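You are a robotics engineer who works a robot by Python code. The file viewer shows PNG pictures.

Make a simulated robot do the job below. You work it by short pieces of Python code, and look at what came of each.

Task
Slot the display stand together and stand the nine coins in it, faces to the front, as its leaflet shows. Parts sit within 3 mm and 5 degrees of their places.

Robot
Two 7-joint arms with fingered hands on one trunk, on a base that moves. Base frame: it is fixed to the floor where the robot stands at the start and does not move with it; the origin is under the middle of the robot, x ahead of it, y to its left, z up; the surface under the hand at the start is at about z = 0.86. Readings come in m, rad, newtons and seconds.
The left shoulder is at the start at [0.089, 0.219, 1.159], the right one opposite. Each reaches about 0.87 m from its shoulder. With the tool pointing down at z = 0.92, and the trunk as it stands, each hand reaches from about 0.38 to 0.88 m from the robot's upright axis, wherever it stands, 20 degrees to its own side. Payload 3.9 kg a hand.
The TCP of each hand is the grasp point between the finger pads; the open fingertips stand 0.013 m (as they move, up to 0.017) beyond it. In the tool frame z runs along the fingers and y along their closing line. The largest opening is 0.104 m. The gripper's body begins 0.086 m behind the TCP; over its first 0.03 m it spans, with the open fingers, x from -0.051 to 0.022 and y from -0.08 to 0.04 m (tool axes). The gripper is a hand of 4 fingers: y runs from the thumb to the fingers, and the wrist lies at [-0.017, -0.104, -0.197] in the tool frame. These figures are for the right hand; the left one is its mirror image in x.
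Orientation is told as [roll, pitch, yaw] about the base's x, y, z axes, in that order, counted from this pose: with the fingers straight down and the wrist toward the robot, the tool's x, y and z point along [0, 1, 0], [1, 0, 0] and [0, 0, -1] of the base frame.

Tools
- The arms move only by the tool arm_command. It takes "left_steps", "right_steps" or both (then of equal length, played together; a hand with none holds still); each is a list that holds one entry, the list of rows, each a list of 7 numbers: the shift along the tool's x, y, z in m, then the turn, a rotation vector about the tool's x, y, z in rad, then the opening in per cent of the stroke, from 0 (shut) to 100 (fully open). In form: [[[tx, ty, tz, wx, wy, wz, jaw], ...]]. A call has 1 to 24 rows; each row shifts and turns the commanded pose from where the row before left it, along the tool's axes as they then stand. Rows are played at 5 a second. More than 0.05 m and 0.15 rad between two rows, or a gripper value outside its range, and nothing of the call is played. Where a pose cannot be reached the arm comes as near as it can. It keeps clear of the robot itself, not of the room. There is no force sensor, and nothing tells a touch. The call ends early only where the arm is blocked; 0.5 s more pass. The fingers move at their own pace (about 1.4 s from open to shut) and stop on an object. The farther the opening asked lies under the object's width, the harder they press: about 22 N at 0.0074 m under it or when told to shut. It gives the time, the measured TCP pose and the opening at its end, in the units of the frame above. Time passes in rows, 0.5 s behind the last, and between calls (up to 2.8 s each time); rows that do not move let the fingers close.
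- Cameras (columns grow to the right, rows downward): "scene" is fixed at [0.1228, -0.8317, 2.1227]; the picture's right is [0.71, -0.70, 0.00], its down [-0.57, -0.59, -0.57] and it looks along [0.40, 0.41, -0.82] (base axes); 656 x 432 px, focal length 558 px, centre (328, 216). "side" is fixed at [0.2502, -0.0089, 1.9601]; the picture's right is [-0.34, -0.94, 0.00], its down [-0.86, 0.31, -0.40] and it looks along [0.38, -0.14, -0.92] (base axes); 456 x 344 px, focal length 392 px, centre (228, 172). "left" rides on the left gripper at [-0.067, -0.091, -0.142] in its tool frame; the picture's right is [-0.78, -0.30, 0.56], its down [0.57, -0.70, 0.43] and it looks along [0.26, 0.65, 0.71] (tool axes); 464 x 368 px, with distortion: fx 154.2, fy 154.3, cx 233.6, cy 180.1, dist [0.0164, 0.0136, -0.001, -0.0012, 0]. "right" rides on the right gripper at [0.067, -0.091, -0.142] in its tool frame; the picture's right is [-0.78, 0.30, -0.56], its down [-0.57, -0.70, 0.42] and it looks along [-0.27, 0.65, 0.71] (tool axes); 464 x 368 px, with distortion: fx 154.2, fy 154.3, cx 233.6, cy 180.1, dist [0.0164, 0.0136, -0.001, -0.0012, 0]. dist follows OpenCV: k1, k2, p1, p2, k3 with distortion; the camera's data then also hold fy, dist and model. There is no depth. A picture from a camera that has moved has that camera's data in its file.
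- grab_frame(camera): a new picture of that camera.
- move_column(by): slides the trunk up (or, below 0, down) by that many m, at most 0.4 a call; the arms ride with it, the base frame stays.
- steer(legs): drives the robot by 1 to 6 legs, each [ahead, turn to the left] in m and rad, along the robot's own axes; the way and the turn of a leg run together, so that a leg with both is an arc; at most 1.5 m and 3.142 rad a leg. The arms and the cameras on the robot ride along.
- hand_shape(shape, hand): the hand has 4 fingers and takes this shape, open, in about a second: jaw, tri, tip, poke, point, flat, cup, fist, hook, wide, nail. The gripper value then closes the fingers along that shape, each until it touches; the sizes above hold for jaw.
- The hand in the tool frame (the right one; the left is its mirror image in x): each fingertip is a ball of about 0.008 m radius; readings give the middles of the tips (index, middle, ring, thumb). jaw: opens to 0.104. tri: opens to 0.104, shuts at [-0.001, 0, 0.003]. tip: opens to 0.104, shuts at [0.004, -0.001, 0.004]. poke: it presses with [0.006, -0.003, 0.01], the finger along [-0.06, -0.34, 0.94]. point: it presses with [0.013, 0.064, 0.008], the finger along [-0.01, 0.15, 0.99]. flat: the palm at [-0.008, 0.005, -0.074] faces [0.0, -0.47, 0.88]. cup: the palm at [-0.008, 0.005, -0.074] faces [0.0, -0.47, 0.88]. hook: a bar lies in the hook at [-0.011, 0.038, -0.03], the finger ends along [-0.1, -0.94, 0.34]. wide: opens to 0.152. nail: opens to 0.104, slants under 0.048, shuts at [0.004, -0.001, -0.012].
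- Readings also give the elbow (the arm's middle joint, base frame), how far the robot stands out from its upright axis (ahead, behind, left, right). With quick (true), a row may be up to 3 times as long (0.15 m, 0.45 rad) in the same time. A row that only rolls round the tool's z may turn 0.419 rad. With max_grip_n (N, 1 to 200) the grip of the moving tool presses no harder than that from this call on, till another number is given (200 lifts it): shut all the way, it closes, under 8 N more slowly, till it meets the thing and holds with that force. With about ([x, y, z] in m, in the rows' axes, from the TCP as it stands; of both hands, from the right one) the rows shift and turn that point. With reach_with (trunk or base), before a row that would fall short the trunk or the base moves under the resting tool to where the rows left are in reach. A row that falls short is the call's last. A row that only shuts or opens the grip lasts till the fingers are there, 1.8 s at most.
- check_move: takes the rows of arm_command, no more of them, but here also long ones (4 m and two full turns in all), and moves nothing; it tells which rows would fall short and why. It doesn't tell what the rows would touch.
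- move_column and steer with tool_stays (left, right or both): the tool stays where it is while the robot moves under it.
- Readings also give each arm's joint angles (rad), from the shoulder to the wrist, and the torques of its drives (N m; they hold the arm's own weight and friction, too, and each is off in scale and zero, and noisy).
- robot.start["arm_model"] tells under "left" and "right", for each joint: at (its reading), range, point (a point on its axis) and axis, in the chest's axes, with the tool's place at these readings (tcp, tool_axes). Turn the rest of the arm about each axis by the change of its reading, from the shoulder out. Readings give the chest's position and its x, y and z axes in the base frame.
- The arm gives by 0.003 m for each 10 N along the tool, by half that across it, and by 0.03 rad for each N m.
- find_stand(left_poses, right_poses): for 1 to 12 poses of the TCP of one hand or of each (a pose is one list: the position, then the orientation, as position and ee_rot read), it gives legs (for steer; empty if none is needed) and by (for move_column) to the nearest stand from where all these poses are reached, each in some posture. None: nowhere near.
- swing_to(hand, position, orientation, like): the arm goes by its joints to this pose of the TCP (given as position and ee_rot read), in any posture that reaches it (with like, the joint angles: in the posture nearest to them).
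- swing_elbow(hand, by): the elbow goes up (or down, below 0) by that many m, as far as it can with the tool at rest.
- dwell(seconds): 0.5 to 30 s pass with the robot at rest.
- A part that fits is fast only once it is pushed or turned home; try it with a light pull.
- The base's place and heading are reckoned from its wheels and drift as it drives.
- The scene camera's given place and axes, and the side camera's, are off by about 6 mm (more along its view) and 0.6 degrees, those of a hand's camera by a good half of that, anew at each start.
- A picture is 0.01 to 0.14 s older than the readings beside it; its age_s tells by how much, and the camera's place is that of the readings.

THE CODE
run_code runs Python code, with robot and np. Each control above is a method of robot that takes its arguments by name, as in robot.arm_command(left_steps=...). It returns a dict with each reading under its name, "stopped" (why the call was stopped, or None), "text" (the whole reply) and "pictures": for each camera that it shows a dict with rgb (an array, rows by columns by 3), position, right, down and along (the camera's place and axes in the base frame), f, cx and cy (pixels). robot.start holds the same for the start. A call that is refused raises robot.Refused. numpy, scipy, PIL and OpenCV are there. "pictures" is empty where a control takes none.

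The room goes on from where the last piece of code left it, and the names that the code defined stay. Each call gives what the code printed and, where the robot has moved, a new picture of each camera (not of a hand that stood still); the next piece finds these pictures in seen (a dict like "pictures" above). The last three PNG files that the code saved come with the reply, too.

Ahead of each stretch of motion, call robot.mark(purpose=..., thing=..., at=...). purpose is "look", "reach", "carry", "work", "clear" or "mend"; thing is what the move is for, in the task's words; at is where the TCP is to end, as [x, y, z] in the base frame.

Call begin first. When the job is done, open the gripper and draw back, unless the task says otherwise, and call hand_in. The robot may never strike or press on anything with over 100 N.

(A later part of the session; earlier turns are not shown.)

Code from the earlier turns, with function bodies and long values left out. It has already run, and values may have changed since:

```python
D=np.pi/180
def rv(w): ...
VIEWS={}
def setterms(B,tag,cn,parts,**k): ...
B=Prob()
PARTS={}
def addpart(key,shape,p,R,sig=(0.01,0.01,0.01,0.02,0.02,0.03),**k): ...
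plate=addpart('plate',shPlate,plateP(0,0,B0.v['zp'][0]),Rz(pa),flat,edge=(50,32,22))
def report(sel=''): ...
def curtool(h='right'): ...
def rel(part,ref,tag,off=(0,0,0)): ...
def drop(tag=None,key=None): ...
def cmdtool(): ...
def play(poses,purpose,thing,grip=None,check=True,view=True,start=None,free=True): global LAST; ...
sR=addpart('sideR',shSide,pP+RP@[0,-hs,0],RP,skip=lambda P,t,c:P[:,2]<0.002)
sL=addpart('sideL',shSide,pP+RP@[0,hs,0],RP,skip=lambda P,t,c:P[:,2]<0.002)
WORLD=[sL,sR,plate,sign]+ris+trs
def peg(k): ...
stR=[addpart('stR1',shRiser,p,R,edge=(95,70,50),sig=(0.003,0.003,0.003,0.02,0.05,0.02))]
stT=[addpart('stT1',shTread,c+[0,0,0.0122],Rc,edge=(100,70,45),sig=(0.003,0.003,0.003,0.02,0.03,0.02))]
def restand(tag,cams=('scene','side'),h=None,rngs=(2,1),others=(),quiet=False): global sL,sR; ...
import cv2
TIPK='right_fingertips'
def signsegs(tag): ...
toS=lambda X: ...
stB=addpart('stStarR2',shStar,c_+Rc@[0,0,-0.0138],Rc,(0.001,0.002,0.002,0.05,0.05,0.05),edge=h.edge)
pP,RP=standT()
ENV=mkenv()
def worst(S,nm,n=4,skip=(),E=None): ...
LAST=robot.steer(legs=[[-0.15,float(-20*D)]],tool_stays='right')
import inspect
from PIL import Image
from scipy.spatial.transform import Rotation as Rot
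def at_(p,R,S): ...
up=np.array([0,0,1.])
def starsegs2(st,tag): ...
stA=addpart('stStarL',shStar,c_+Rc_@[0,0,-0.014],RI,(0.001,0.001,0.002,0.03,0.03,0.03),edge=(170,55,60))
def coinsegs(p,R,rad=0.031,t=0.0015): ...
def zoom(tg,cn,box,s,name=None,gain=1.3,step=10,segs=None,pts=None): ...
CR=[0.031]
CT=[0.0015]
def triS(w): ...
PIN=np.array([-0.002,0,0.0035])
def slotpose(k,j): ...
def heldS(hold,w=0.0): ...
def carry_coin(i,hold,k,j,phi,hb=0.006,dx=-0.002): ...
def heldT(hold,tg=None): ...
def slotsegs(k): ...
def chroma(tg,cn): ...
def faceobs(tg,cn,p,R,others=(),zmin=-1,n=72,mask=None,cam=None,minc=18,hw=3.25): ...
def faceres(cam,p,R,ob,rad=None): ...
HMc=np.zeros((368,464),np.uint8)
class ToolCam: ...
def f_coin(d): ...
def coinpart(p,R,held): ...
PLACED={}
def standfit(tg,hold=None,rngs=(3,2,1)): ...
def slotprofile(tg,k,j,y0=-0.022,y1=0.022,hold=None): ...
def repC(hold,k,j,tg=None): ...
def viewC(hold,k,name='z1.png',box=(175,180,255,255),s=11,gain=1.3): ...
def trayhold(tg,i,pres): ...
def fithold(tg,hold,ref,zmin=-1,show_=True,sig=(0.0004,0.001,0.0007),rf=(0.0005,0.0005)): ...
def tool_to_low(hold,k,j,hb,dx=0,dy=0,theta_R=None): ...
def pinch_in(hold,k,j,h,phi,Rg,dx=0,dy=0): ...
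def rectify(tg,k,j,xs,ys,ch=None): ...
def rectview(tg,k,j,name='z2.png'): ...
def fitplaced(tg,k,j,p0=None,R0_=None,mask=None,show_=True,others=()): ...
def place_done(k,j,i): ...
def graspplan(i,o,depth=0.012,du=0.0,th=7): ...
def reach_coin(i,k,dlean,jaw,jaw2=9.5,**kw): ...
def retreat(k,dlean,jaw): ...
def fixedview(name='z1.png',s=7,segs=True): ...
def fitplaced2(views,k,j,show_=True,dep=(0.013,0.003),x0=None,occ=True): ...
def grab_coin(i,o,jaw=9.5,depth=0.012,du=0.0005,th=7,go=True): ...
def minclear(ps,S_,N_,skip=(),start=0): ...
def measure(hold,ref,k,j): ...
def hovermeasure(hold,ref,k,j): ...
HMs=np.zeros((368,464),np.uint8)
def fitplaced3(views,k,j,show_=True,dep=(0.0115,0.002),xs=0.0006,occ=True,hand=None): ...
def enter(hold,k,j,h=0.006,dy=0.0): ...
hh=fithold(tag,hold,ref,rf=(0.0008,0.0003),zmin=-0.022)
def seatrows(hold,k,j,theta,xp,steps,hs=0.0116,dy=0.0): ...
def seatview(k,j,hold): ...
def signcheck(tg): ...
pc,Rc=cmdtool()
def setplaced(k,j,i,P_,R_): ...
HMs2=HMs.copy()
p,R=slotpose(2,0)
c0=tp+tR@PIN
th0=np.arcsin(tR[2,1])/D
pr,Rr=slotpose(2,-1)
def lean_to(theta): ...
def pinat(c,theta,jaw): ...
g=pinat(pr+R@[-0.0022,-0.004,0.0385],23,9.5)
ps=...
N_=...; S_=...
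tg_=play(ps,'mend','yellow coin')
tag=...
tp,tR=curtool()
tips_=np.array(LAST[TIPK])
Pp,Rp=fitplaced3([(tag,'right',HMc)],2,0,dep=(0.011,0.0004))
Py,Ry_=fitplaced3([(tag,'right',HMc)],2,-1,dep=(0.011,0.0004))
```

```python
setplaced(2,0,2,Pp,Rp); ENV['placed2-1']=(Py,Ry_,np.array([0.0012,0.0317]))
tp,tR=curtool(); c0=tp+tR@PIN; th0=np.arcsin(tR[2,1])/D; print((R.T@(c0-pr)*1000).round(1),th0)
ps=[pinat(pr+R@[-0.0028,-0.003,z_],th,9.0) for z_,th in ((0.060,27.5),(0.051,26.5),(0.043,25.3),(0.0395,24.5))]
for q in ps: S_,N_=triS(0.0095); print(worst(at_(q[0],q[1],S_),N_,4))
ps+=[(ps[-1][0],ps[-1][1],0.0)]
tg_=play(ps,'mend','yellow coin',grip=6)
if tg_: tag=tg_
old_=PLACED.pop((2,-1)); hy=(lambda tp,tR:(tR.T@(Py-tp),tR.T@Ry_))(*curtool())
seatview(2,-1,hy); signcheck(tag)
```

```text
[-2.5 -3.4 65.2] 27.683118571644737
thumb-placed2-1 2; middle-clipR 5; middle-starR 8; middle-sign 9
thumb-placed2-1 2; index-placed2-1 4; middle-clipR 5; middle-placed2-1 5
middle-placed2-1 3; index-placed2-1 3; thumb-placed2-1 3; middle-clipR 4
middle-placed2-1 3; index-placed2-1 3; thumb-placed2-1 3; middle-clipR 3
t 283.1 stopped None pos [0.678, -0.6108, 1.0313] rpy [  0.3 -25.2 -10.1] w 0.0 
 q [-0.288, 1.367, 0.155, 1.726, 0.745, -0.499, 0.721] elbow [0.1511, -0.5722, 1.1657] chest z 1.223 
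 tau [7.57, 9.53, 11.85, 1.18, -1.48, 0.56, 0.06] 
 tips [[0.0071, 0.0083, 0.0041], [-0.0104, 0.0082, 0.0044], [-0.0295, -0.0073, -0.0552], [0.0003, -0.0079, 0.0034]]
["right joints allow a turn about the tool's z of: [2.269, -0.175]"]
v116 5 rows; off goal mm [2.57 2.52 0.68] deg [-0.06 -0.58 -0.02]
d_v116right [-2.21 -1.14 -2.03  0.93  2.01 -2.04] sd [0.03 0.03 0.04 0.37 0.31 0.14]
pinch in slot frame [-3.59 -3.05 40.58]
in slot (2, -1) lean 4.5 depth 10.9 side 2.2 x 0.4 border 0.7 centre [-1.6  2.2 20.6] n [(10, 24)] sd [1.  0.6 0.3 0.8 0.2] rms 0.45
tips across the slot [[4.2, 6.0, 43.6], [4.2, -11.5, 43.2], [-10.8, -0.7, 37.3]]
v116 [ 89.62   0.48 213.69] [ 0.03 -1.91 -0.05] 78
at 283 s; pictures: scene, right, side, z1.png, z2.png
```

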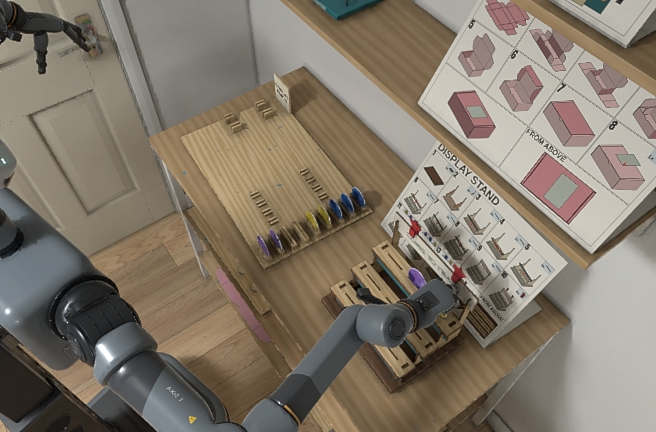

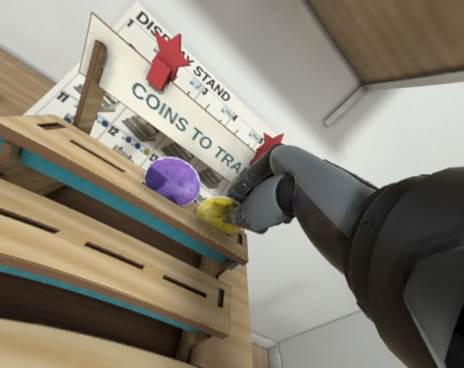

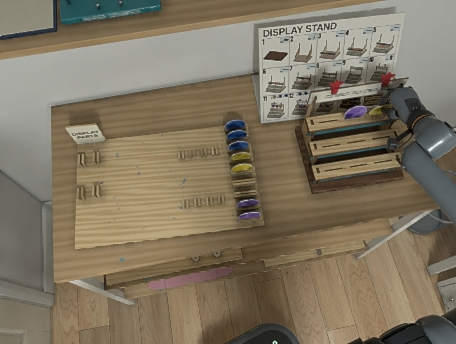

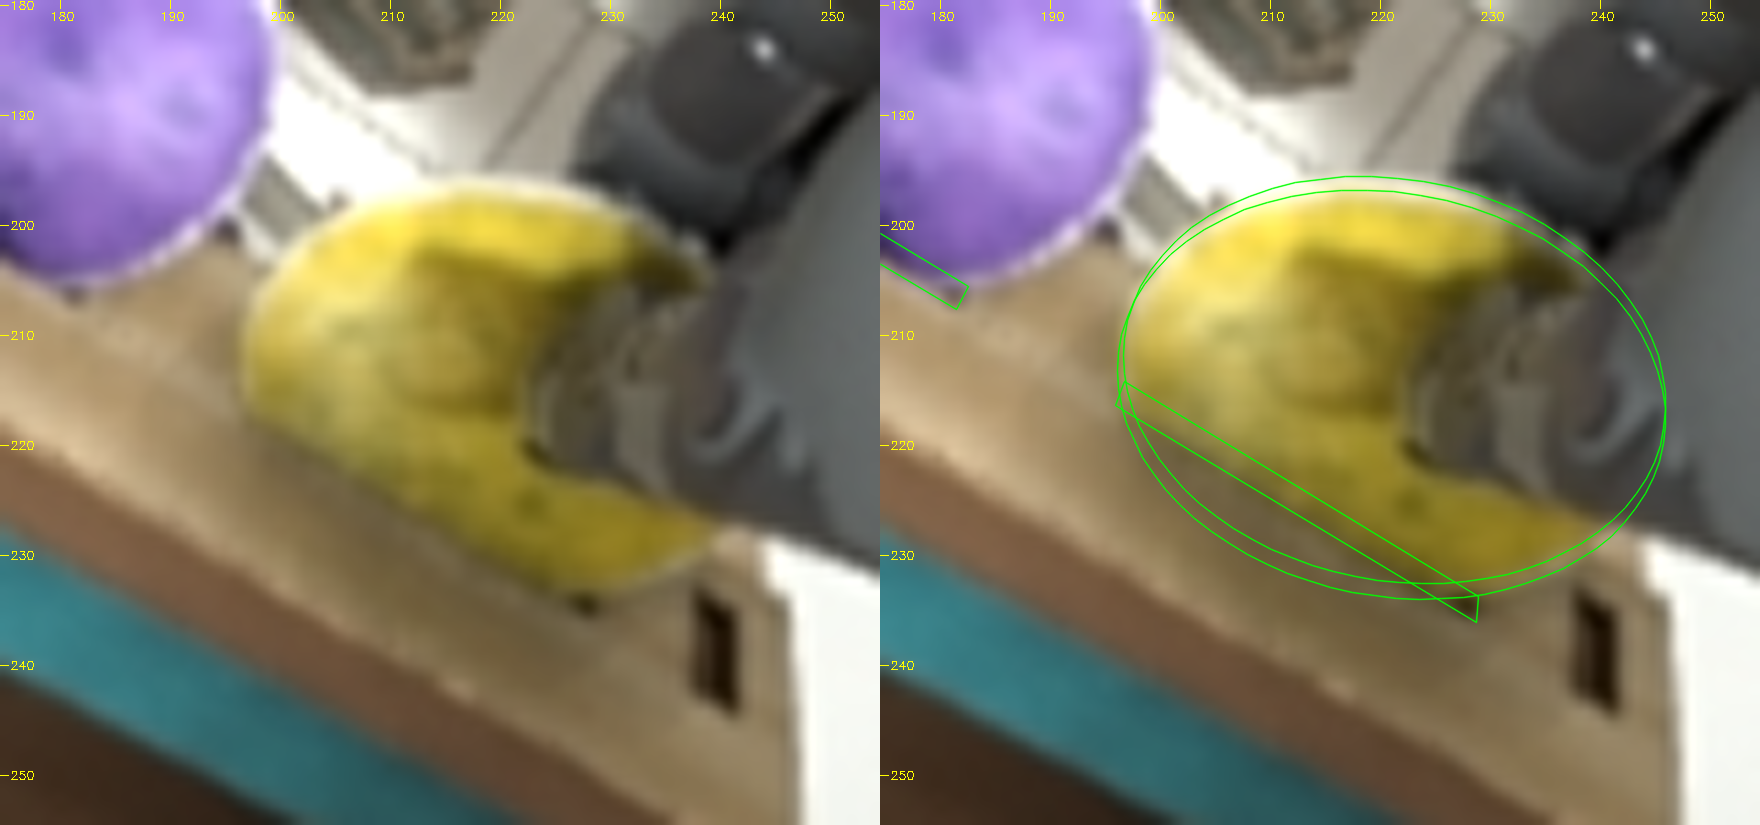

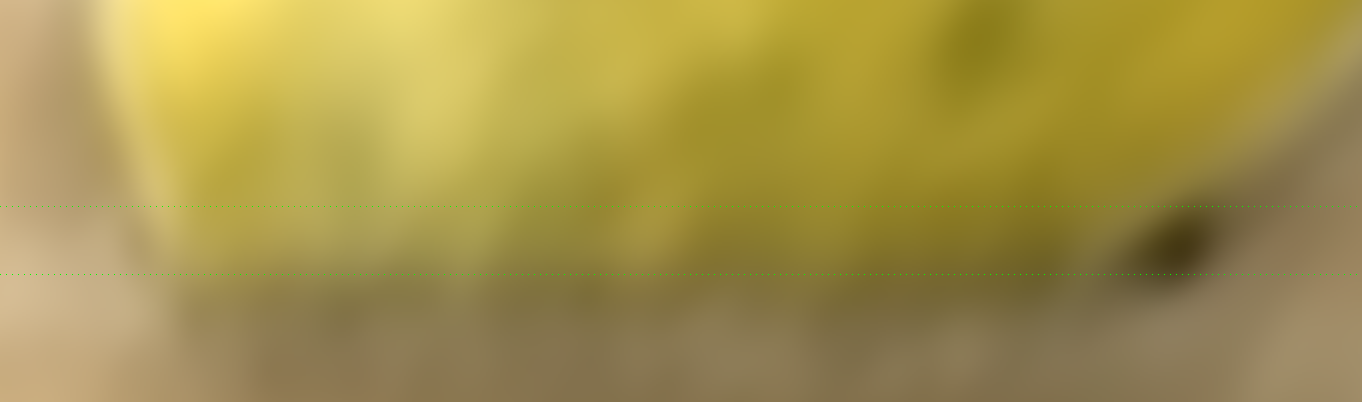

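```python
def signcheck(tg,cams=('right',)):
    s0=stR[-1]; key='sg@'+tg
    while key in PARTS: key+='x'
    n_=addpart(key,s0.shape,*s0.local(B.v),(0.003,0.0005,0.0001,0.0005,0.04,0.01),edge=s0.edge,skip=s0.skip)
    for rng in (2,1):
        for cn in cams: setterms(B,tg,cn,[n_],rng=rng,step=3,occl=[sL,sR,stA,stA.clip,stB,stB.clip]+stT+[v[2] for v in PLACED.values()])
        B.solve(free=[key])
    p_,R_=n_.local(B.v); print(tg,*[q.round(2) for q in rel(n_,plate,tg)],'bottom x %.2f'%(toS(p_+R_@[0,0,-0.0538])[0]*1000)); drop(tg,key)
for t_ in ('v102','v107','v110','v112','v113','v114','v115','v116'): signcheck(t_)
for t_ in ('v99','v108','v115','v116'): signcheck(t_,('scene','side'))
report('v116|'); report('v115|')
Image.fromarray(np.vstack([np.hstack([zoom(t_,'right',box,7,gain=1.0,segs=signsegs(t_)+starsegs2(stA,t_)+starsegs2(stB,t_)) for box in ((70,10,200,120),(190,110,320,220))]) for t_ in ('v107','v116')])).save('z1.png')
```

```text
v102 [ 87.99  -0.2  214.  ] [ 0.   -1.64 -0.19] bottom x 89.54
v107 [ 87.55   0.01 214.03] [ 0.02 -2.27 -0.26] bottom x 89.69
v110 [ 87.72  -0.21 214.  ] [ 0.02 -1.69 -0.23] bottom x 89.31
v112 [ 85.88  -0.74 214.14] [ 0.01 -3.97 -0.31] bottom x 89.60
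v113 [ 85.83  -0.82 214.13] [ 0.   -4.   -0.26] bottom x 89.58
v114 [ 86.29  -0.76 214.08] [ 0.   -4.01 -0.34] bottom x 90.05
v115 [ 87.31  -0.25 214.09] [ 0.02 -2.78 -0.23] bottom x 89.92
v116 [ 87.49  -0.04 214.01] [ 0.05 -3.48 -0.08] bottom x 90.76
v99 [ 88.07   0.18 214.03] [ 0.02  0.18 -0.06] bottom x 87.91
v108 [ 88.15   0.23 214.01] [ 0.02  0.19 -0.04] bottom x 87.97
v115 [ 89.33  -0.05 214.01] [ 0.02  0.02 -0.15] bottom x 89.31
v116 [ 89.41   0.03 213.99] [ 0.02  0.09 -0.09] bottom x 89.33
('v116', 'right') sideL@v99:41/1.1 sideR@v99:21/1.6 stT2@v99:81/1.1 stT3@v99:38/2.2 stR2@v99:45/0.2 stR3@v99:46/0.6 stS@v99:59/1.2
('v115', 'right') sideL@v99:38/1.0 sideR@v99:18/1.1 stT2@v99:73/1.4 stT3@v99:45/1.9 stR2@v99:42/0.3 stR3@v99:47/0.5 stS@v99:57/0.8
at 283 s; pictures: z1.png
```

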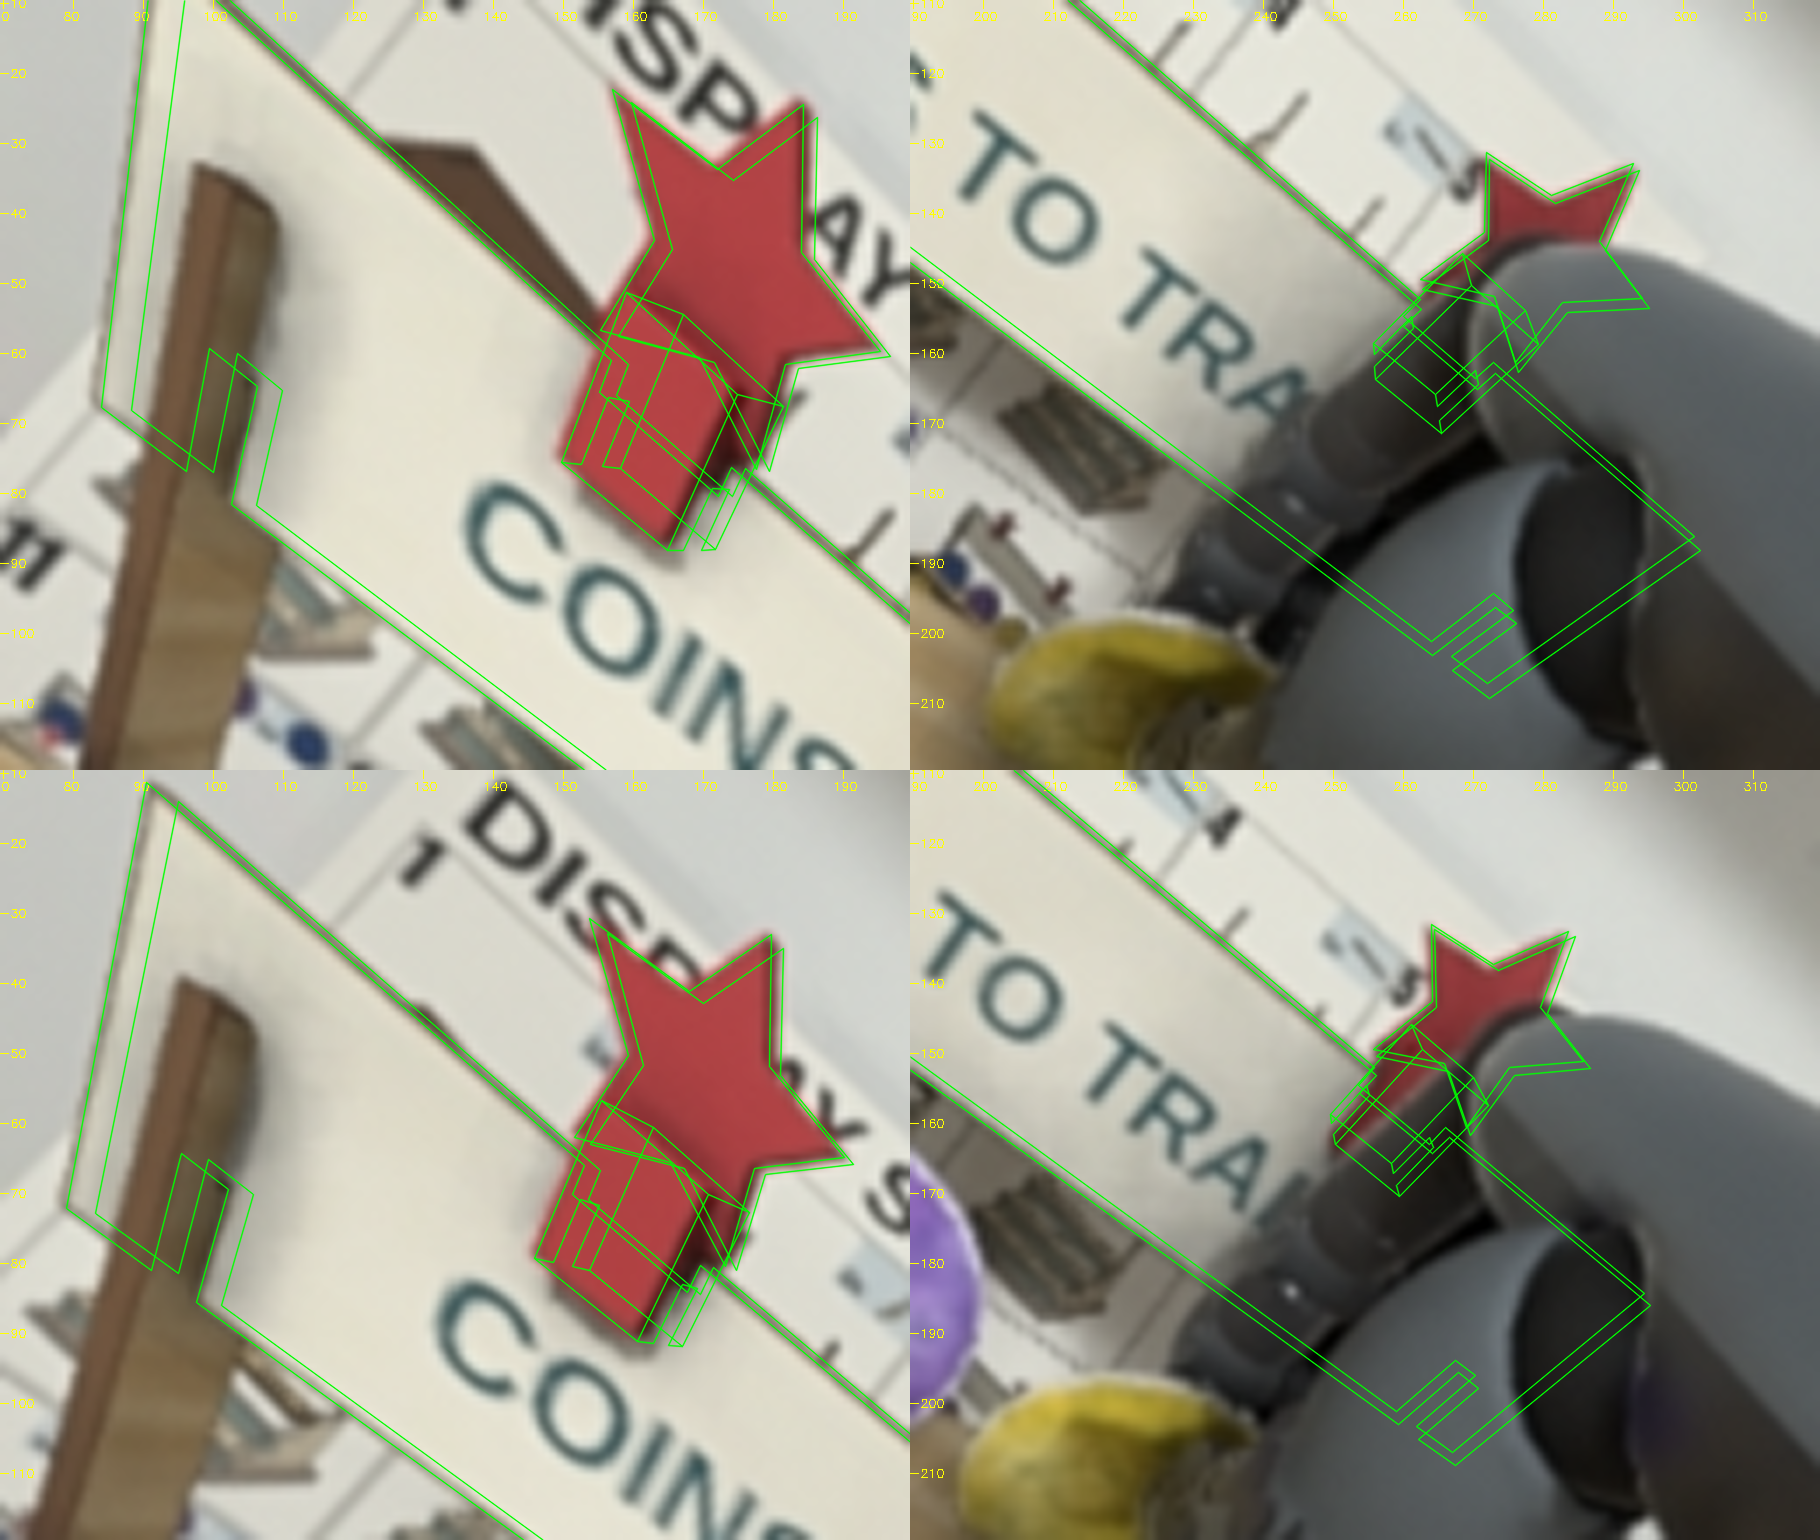

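```python
def partcheck(tg,parts,cams=('scene','side')):
    out=[]
    for s0 in parts:
        key='pc@'+tg
        while key in PARTS: key+='x'
        n_=addpart(key,s0.shape,*s0.local(B.v),(0.003,0.003,0.0001,0.0003,0.0003,0.01),edge=s0.edge,skip=s0.skip)
        for rng in (2,1):
            for cn in cams: setterms(B,tg,cn,[n_],rng=rng,step=4,occl=[q for q in [plate,sL,sR]+stT+stR if q is not s0]+[stA,stA.clip,stB,stB.clip]+[v[2] for v in PLACED.values()])
            B.solve(free=[key])
        p_,R_=n_.local(B.v); p0,R0_=s0.local(B.v); out.append('%s %s %.2f'%(s0.key.split('@')[0],(RP.T@(p_-p0)*1000).round(1)[:2],Rot.from_matrix(R_@R0_.T).as_rotvec()[2]/D)); drop(tg,key)
    print(tg,'; '.join(out))
for t_ in ('v99','v108','v110','v113','v114','v115','v116'): partcheck(t_,[plate,sL]+stT+[stR[-1]])
a_=VIEWS[('v110','scene')].img.astype(float); b_=VIEWS[('v116','scene')].img.astype(float); c_1=VIEWS[('v108','side')].img.astype(float); d_1=VIEWS[('v116','side')].img.astype(float); e_1=VIEWS[('v108','scene')].img.astype(float)
Image.fromarray(np.hstack([cv2.resize(np.clip(128+3*x_,0,255).astype(np.uint8),None,fx=5,fy=5,interpolation=cv2.INTER_NEAREST) for x_ in ((b_-e_1)[200:400,315:495],(d_1-c_1)[20:220,270:430])])).save('z1.png')
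```

```text
v99 plate [0. 0.] 0.00; sideL [-0.1 -0.2] 0.27; stT1 [0.1 0.1] 0.14; stT2 [0.2 0.3] 0.04; stT3 [-0.1  0.4] -0.01; stS [-0.2  0.4] 0.04
v108 plate [0. 0.] 0.00; sideL [-0.1 -0.1] 0.19; stT1 [0.2 0. ] 0.12; stT2 [0.2 0.3] 0.05; stT3 [0.3 0.3] 0.09; stS [-0.2  0.4] 0.04
v110 plate [0. 0.] 0.00; sideL [-0.1 -0.2] 0.18; stT1 [0.3 0.1] 0.10; stT2 [0.3 0.4] 0.04; stT3 [0.2 0.3] 0.03; stS [-0.2  0.4] 0.02
v113 plate [0. 0.] 0.00; sideL [ 1.5 -0.6] 0.33; stT1 [1.1 0. ] 0.07; stT2 [1.2 0.2] -0.03; stT3 [1.4 0. ] -0.13; stS [0.8 0.1] 0.02
v114 plate [0. 0.] 0.00; sideL [ 1.7 -0.5] 0.34; stT1 [1.1 0. ] 0.07; stT2 [1.1 0.3] -0.02; stT3 [1.3 0. ] -0.19; stS [1.3 0.1] 0.01
v115 plate [0. 0.] 0.00; sideL [ 1.8 -0.3] 0.33; stT1 [ 1.1 -0.3] 0.07; stT2 [1.1 0.1] 0.11; stT3 [1.5 0.2] -0.02; stS [1.2 0.2] 0.01
v116 plate [0. 0.] 0.00; sideL [ 1.8 -0.3] 0.35; stT1 [ 1.  -0.3] 0.07; stT2 [1.1 0.1] 0.13; stT3 [1.6 0.2] -0.00; stS [1.3 0.3] 0.07
at 283 s; pictures: z1.png
```

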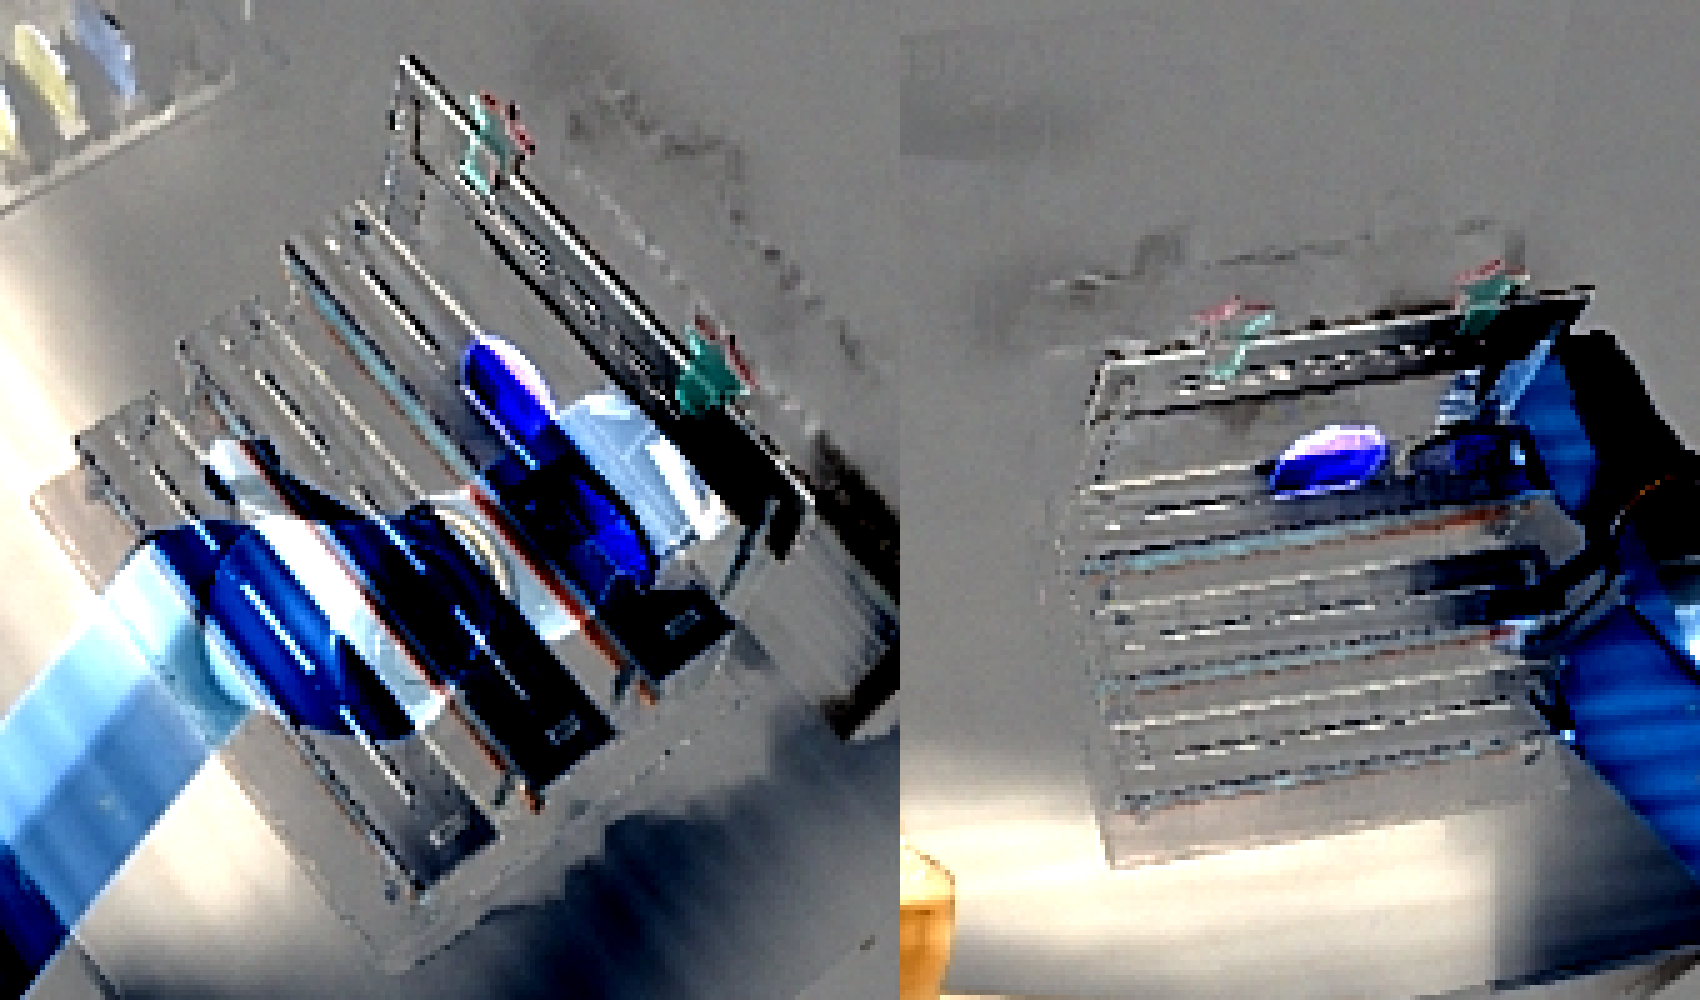

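```python
print((B.v['Dplate']*1000).round(1),(B.v['Dside']*1000).round(1),(B.v['Driser']*1000).round(1))
P_,e_=sL.shape.fn(B.v['Dside']); print((np.array(P_[0])*1000).round(1).tolist(),e_)
P_,e_=plate.shape.fn(B.v['Dplate']); print([(np.array(q)*1000).round(1).tolist() for q in P_],e_)
```

```text
[-113.   107.   140.   120.1   55.1   40.8   50.7    5.4   14. ] [-94.8  98.3  60.1  35.2  26.9   9.6   6.9  11.1  29.5  14.7  11.1  77.7 199.6  87.7  22.3   4.6  38.7  48.3  55.   11.9] [134.4  23.4 119.8   6.8  11.4   4.6]
[[-94.8, 0.0], [-74.3, 0.0], [-74.3, -11.9], [-35.6, -11.9], [-35.6, 0.0], [30.8, 0.0], [30.8, -11.9], [79.1, -11.9], [79.1, 0.0], [98.3, 0.0], [98.3, 199.6], [91.1, 199.6], [91.1, 177.3], [84.2, 177.3], [84.2, 199.6], [77.7, 199.6], [77.7, 97.3], [62.2, 97.3], [62.2, 108.4], [47.5, 108.4], [47.5, 97.3], [38.3, 97.3], [38.3, 86.2], [31.4, 86.2], [31.4, 97.3], [25.3, 97.3], [25.3, 62.1], [2.1, 62.1], [2.1, 73.2], [-12.6, 73.2], [-12.6, 62.1], [-21.7, 62.1], [-21.7, 51.0], [-28.6, 51.0], [-28.6, 62.1], [-34.8, 62.1], [-34.8, 26.9], [-57.9, 26.9], [-57.9, 38.0], [-72.6, 38.0], [-72.6, 26.9], [-81.8, 26.9], [-81.8, 15.8], [-88.7, 15.8], [-88.7, 26.9], [-94.8, 26.9]] (np.float64(-0.002291070834489341), np.float64(0.002291070834489341))
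[[[-113.0, -140.0], [107.0, -140.0], [107.0, 140.0], [-113.0, 140.0]], [[-75.6, 117.4], [-34.7, 117.4], [-34.7, 122.8], [-75.6, 122.8]], [[-75.6, -122.8], [-34.7, -122.8], [-34.7, -117.4], [-75.6, -117.4]], [[29.8, 117.4], [80.5, 117.4], [80.5, 122.8], [29.8, 122.8]], [[29.8, -122.8], [80.5, -122.8], [80.5, -117.4], [29.8, -117.4]]] (np.float64(-0.014), 0)
at 283 s; pictures: none, as the robot has not moved
```

```python
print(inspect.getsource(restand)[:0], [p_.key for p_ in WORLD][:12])
def renew(views,fixed,sigs=None):
    """fresh instances of the stand's parts, fitted to the given hand and fixed views"""
    global sL,sR
    old=[sL,sR]+stT+stR; new=[]
    for o in old:
        key=o.key.split('@')[0]+'@'+views[-1]
        while key in PARTS: key+='x'
        p_,R_=o.local(B.v); nm=o.shape.name
        sg={'side':(0.0008,0.0003,0.0001,0.004,0.0003,0.001),'tread':(0.001,0.0006,0.0001,0.0003,0.0002,0.005),'riser':(0.001,0.0005,0.0002,0.0005,0.015,0.003),'sign':(0.001,0.0005,0.0003,0.001,0.02,0.004)}[nm]
        new.append(addpart(key,o.shape,p_,R_,sg,edge=o.edge,skip=o.skip))
    for t_ in set(views)|set(fixed): drop(t_)
    for rng in (2,1):
        for t_ in set(views)|set(fixed):
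            oc=[stA,stA.clip,stB,stB.clip,plate]+[v[2] for v in PLACED.values()]+[PARTS[k_] for k_ in PARTS if k_=='coin@'+t_][:1]
            for cn in (['right'] if t_ in views else [])+(['scene','side'] if t_ in fixed else []): setterms(B,t_,cn,new,rng=rng,step=4,occl=oc)
        B.solve(free=[n_.key for n_ in new]+['d_'+t_+'right' for t_ in views])
    for n_,o in zip(new,old): WORLD.remove(o); WORLD.append(n_)
    sL,sR=new[:2]; stT[:]=new[2:5]; stR[:]=new[5:]
    print('; '.join('%s %s %s'%(n_.key.split('@')[0],*[q.round(1) for q in rel(n_,plate,views[-1])]) for n_ in new))
    for k_ in range(3): c0_,R_,hl=ENV['shelf%d'%k_]; ENV['shelf%d'%k_]=(slotpose(k_,0)[0]-up*hl[2],R_,hl)
renew(['v115','v116'],['v115','v116'])
report('v116|'); report('v115|')
Pp,Rp=fitplaced3([('v115','right',HMc),('v116','right',HMc)],2,0,dep=(0.011,0.0004)); setplaced(2,0,2,Pp,Rp)
Py,Ry_=fitplaced3([('v115','right',HMc)],2,-1,dep=(0.011,0.0004)); Py,Ry_=fitplaced3([('v116','right',HMc)],2,-1,dep=(0.011,0.0004))
pr,R=slotpose(2,-1); tp,tR=curtool(); print('pinch',(R.T@(tp+tR@PIN-pr)*1000).round(2))
print([(np.array(slotprofile('v116',k_,jj))*[1000,1000,1]).round(2).tolist() for k_,jj in ((2,1),(1,-1),(1,0))])
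```

```text
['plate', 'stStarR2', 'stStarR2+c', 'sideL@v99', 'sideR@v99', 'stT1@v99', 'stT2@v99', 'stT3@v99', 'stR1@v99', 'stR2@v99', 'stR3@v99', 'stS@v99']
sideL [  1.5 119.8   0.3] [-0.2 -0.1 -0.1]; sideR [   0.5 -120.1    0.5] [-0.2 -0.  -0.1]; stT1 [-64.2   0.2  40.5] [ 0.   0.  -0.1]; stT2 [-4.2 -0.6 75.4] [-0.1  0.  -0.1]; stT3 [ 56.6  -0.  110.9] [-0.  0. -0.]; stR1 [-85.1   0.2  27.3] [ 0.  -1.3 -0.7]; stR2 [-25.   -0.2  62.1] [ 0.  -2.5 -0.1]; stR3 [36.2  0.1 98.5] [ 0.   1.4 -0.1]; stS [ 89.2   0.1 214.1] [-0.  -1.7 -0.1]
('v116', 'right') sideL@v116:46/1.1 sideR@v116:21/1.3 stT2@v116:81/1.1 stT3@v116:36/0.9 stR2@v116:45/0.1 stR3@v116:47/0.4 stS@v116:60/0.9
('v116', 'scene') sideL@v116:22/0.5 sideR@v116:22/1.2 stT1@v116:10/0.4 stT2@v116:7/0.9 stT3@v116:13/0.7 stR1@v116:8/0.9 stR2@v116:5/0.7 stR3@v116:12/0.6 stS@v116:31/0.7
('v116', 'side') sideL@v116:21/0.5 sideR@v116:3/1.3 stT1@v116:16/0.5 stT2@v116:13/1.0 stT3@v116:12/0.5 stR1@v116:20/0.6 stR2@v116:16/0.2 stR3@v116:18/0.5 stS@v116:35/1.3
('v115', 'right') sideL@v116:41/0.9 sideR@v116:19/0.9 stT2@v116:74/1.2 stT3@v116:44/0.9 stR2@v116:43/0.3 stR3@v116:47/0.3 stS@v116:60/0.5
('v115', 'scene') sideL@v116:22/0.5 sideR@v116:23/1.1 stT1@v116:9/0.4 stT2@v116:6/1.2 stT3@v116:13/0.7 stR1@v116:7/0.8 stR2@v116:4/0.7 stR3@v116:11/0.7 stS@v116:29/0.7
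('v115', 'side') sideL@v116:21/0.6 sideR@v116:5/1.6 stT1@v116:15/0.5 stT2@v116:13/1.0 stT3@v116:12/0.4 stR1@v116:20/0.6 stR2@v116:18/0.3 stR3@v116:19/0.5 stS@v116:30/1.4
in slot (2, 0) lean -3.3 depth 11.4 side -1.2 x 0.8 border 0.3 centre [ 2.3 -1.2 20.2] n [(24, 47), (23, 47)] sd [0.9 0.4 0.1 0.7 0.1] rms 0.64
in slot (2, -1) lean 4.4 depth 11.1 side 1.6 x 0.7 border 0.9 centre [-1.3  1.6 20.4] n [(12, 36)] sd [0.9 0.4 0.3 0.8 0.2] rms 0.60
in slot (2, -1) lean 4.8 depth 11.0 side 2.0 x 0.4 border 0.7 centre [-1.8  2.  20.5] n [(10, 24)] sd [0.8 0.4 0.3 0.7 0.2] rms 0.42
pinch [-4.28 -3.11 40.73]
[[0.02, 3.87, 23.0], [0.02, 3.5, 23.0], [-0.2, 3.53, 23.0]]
at 283 s; pictures: none, as the robot has not moved
```

```python
tp,tR=curtool()
ps=[(tp+R@np.array(v_)/1000,tR,0) for v_ in ((1.3,-0.9,0.6),(1.3,-2.0,0.6),(0.3,-2.0,-0.2),(-1.6,-2.0,-0.3))]
tg_=play(ps,'mend','yellow coin')
if tg_: tag=tg_
hy=(lambda tp,tR:(tR.T@(Py-tp),tR.T@Ry_))(tp,tR); standfit(tag,hy); PLACED.pop((2,0)); renew([tag],[tag])
Pp,Rp=fitplaced3([(tag,'right',HMc)],2,0,dep=(0.011,0.0004)); setplaced(2,0,2,Pp,Rp)
Py,Ry_=seatview(2,-1,hy)
```

```text
t 284.5 stopped None pos [0.6777, -0.6135, 1.0309] rpy [  0.3 -25.2 -10. ] w 0.0 
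 q [-0.295, 1.365, 0.161, 1.726, 0.749, -0.494, 0.717] elbow [0.1488, -0.5705, 1.1678] chest z 1.223 
 tau [6.53, 9.76, 11.96, 1.57, -1.36, 0.59, -0.01] 
 tips [[0.0071, 0.0083, 0.0041], [-0.0106, 0.0072, 0.0038], [-0.0303, -0.0049, -0.0645], [-0.0001, -0.0075, 0.0033]]
["right joints allow a turn about the tool's z of: [2.269, -0.175]"]
v117 4 rows; off goal mm [ 3.95  2.38 -0.51] deg [-0.05  0.09  0.06]
d_v117right [-1.52 -1.15 -1.43 -0.87  0.95 -1.78] sd [0.03 0.03 0.04 0.37 0.3  0.13]
sideL [  1.4 119.6   0.3] [-0.1 -0.1 -0. ]; sideR [   0.4 -120.1    0.5] [-0.1 -0.  -0.1]; stT1 [-64.2   0.2  40.5] [ 0.   0.  -0.1]; stT2 [-4.2 -0.7 75.3] [-0.1  0.  -0.1]; stT3 [ 56.7  -0.2 110.8] [-0.  0.  0.]; stR1 [-85.4   0.6  27.3] [ 0.  -1.3 -0.7]; stR2 [-25.3  -0.3  62.1] [ 0.  -3.4 -0.1]; stR3 [36.  -0.2 98.6] [ 0.   1.1 -0.1]; stS [ 89.3  -0.2 214.1] [-0.  -1.9 -0. ]
in slot (2, 0) lean -3.8 depth 11.4 side -1.3 x 0.2 border 0.2 centre [ 2.  -1.3 20.1] n [(22, 47)] sd [1.2 0.5 0.1 0.6 0.1] rms 0.53
d_v117right [-1.76 -1.21 -1.37 -1.16  1.27 -1.48] sd [0.03 0.03 0.04 0.36 0.3  0.13]
pinch in slot frame [-5.3  -4.44 39.71]
in slot (2, -1) lean 4.9 depth 11.0 side 0.8 x 0.2 border 0.6 centre [-2.   0.8 20.5] n [(12, 23)] sd [1.  0.6 0.3 0.6 0.2] rms 0.42
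tips across the slot [[2.5, 4.6, 42.8], [1.3, -13.1, 42.4], [-12.2, -2.5, 36.7]]
at 285 s; pictures: scene, side, z1.png, z2.png
```

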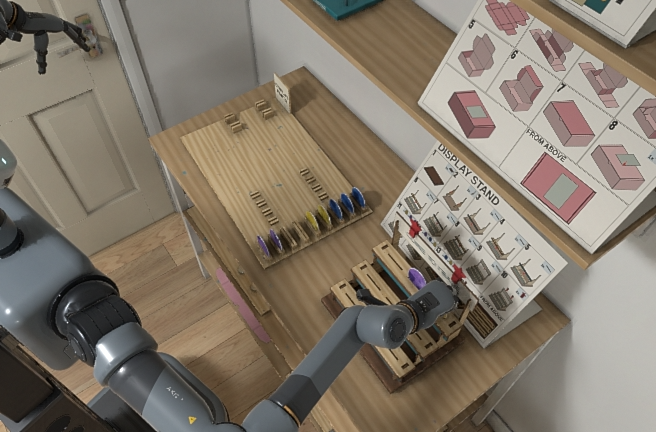

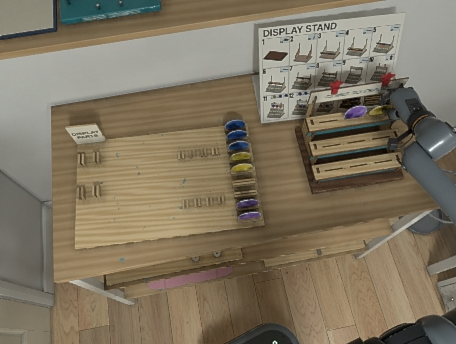

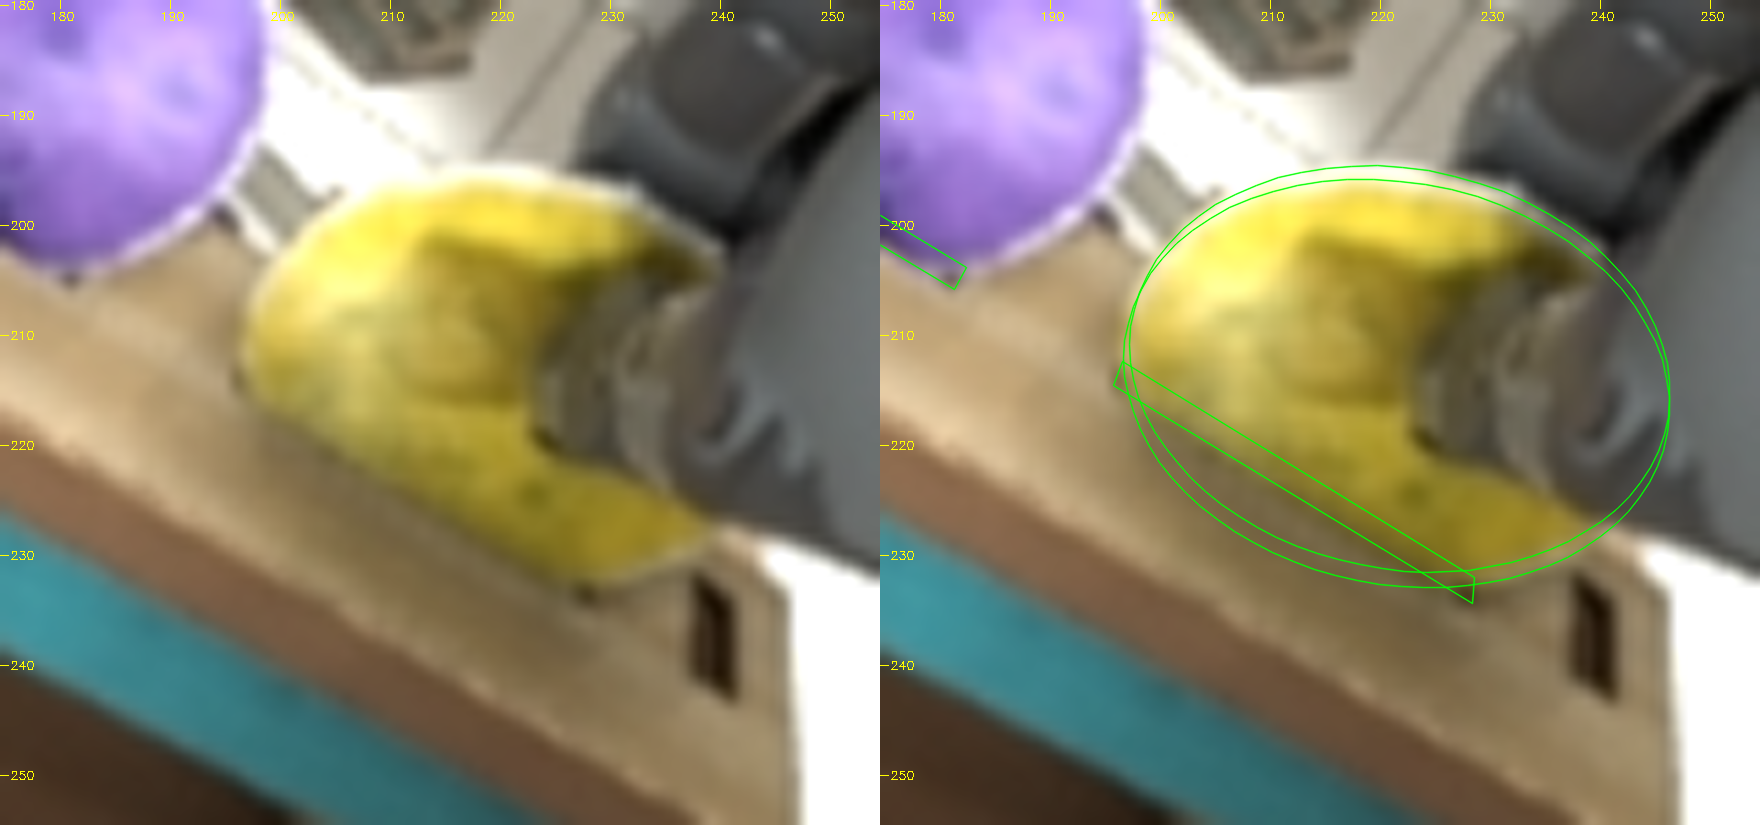

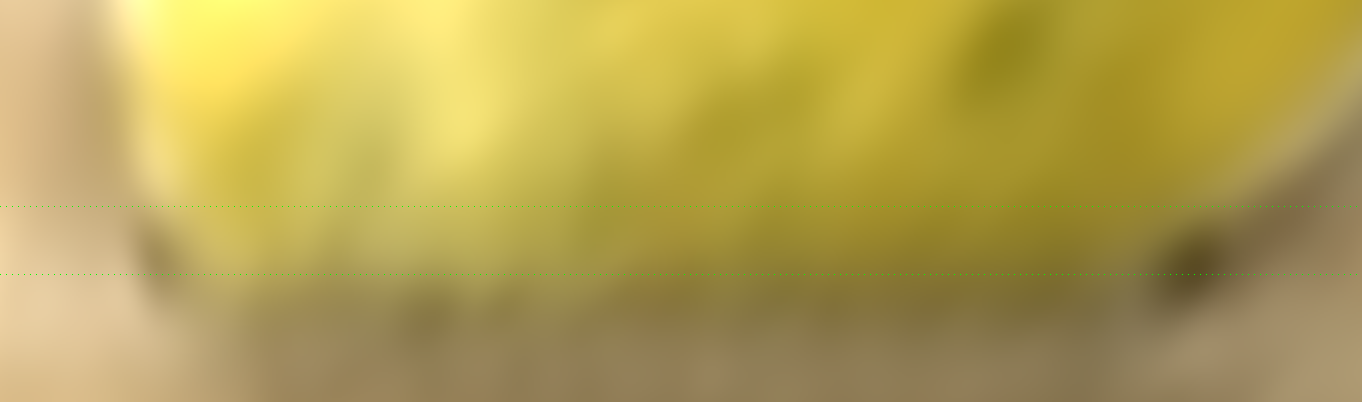

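```python
pc,Rc=cmdtool(); pr,R=slotpose(2,-1)
q=pc+R@[0.0018,-0.0003,0.0]
tg_=play([(q,Rc,0.0),(q,Rc,0.0),(q,Rc,7.5)],'clear','yellow coin',start=(pc,Rc))
if tg_: tag=tg_
Py,Ry_=seatview(2,-1,hy)
partcheck(tag,[sL]+stT+[stR[-1]])
```

```text
t 286.4 stopped None pos [0.6799, -0.6133, 1.0305] rpy [  0.3 -25.2 -10.1] w 0.0061 
 q [-0.283, 1.367, 0.15, 1.719, 0.75, -0.494, 0.716] elbow [0.1522, -0.569, 1.1656] chest z 1.223 
 tau [6.97, 9.89, 11.78, 1.62, -1.34, 0.6, 0.01] 
 tips [[0.0077, 0.0112, 0.0039], [-0.0108, 0.0119, 0.0032], [-0.0302, -0.0073, -0.0544], [-0.0006, -0.0131, 0.0024]]
["right joints allow a turn about the tool's z of: [2.269, -0.175]"]
v118 3 rows; off goal mm [4.14 0.63 1.17] deg [ 0.03 -0.36  0.33]
d_v118right [-1.07 -1.91 -0.47  0.73  2.87 -2.5 ] sd [0.03 0.03 0.04 0.36 0.3  0.13]
pinch in slot frame [-2.92 -5.04 39.4 ]
in slot (2, -1) lean 2.1 depth 11.0 side -0.0 x 0.2 border 0.5 centre [-0.8 -0.  20.5] n [(13, 23)] sd [1.1 0.6 0.3 0.6 0.2] rms 0.43
tips across the slot [[7.4, 4.6, 43.9], [7.7, -13.9, 44.7], [-15.2, -3.6, 34.8]]
v118 sideL [0.  0.2] 0.09; stT1 [-0.   0.1] -0.00; stT2 [0.3 0.3] 0.06; stT3 [0.  0.3] -0.05; stS [-0.2  0.6] -0.00
at 286 s; pictures: scene, right, side, z1.png, z2.png
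```

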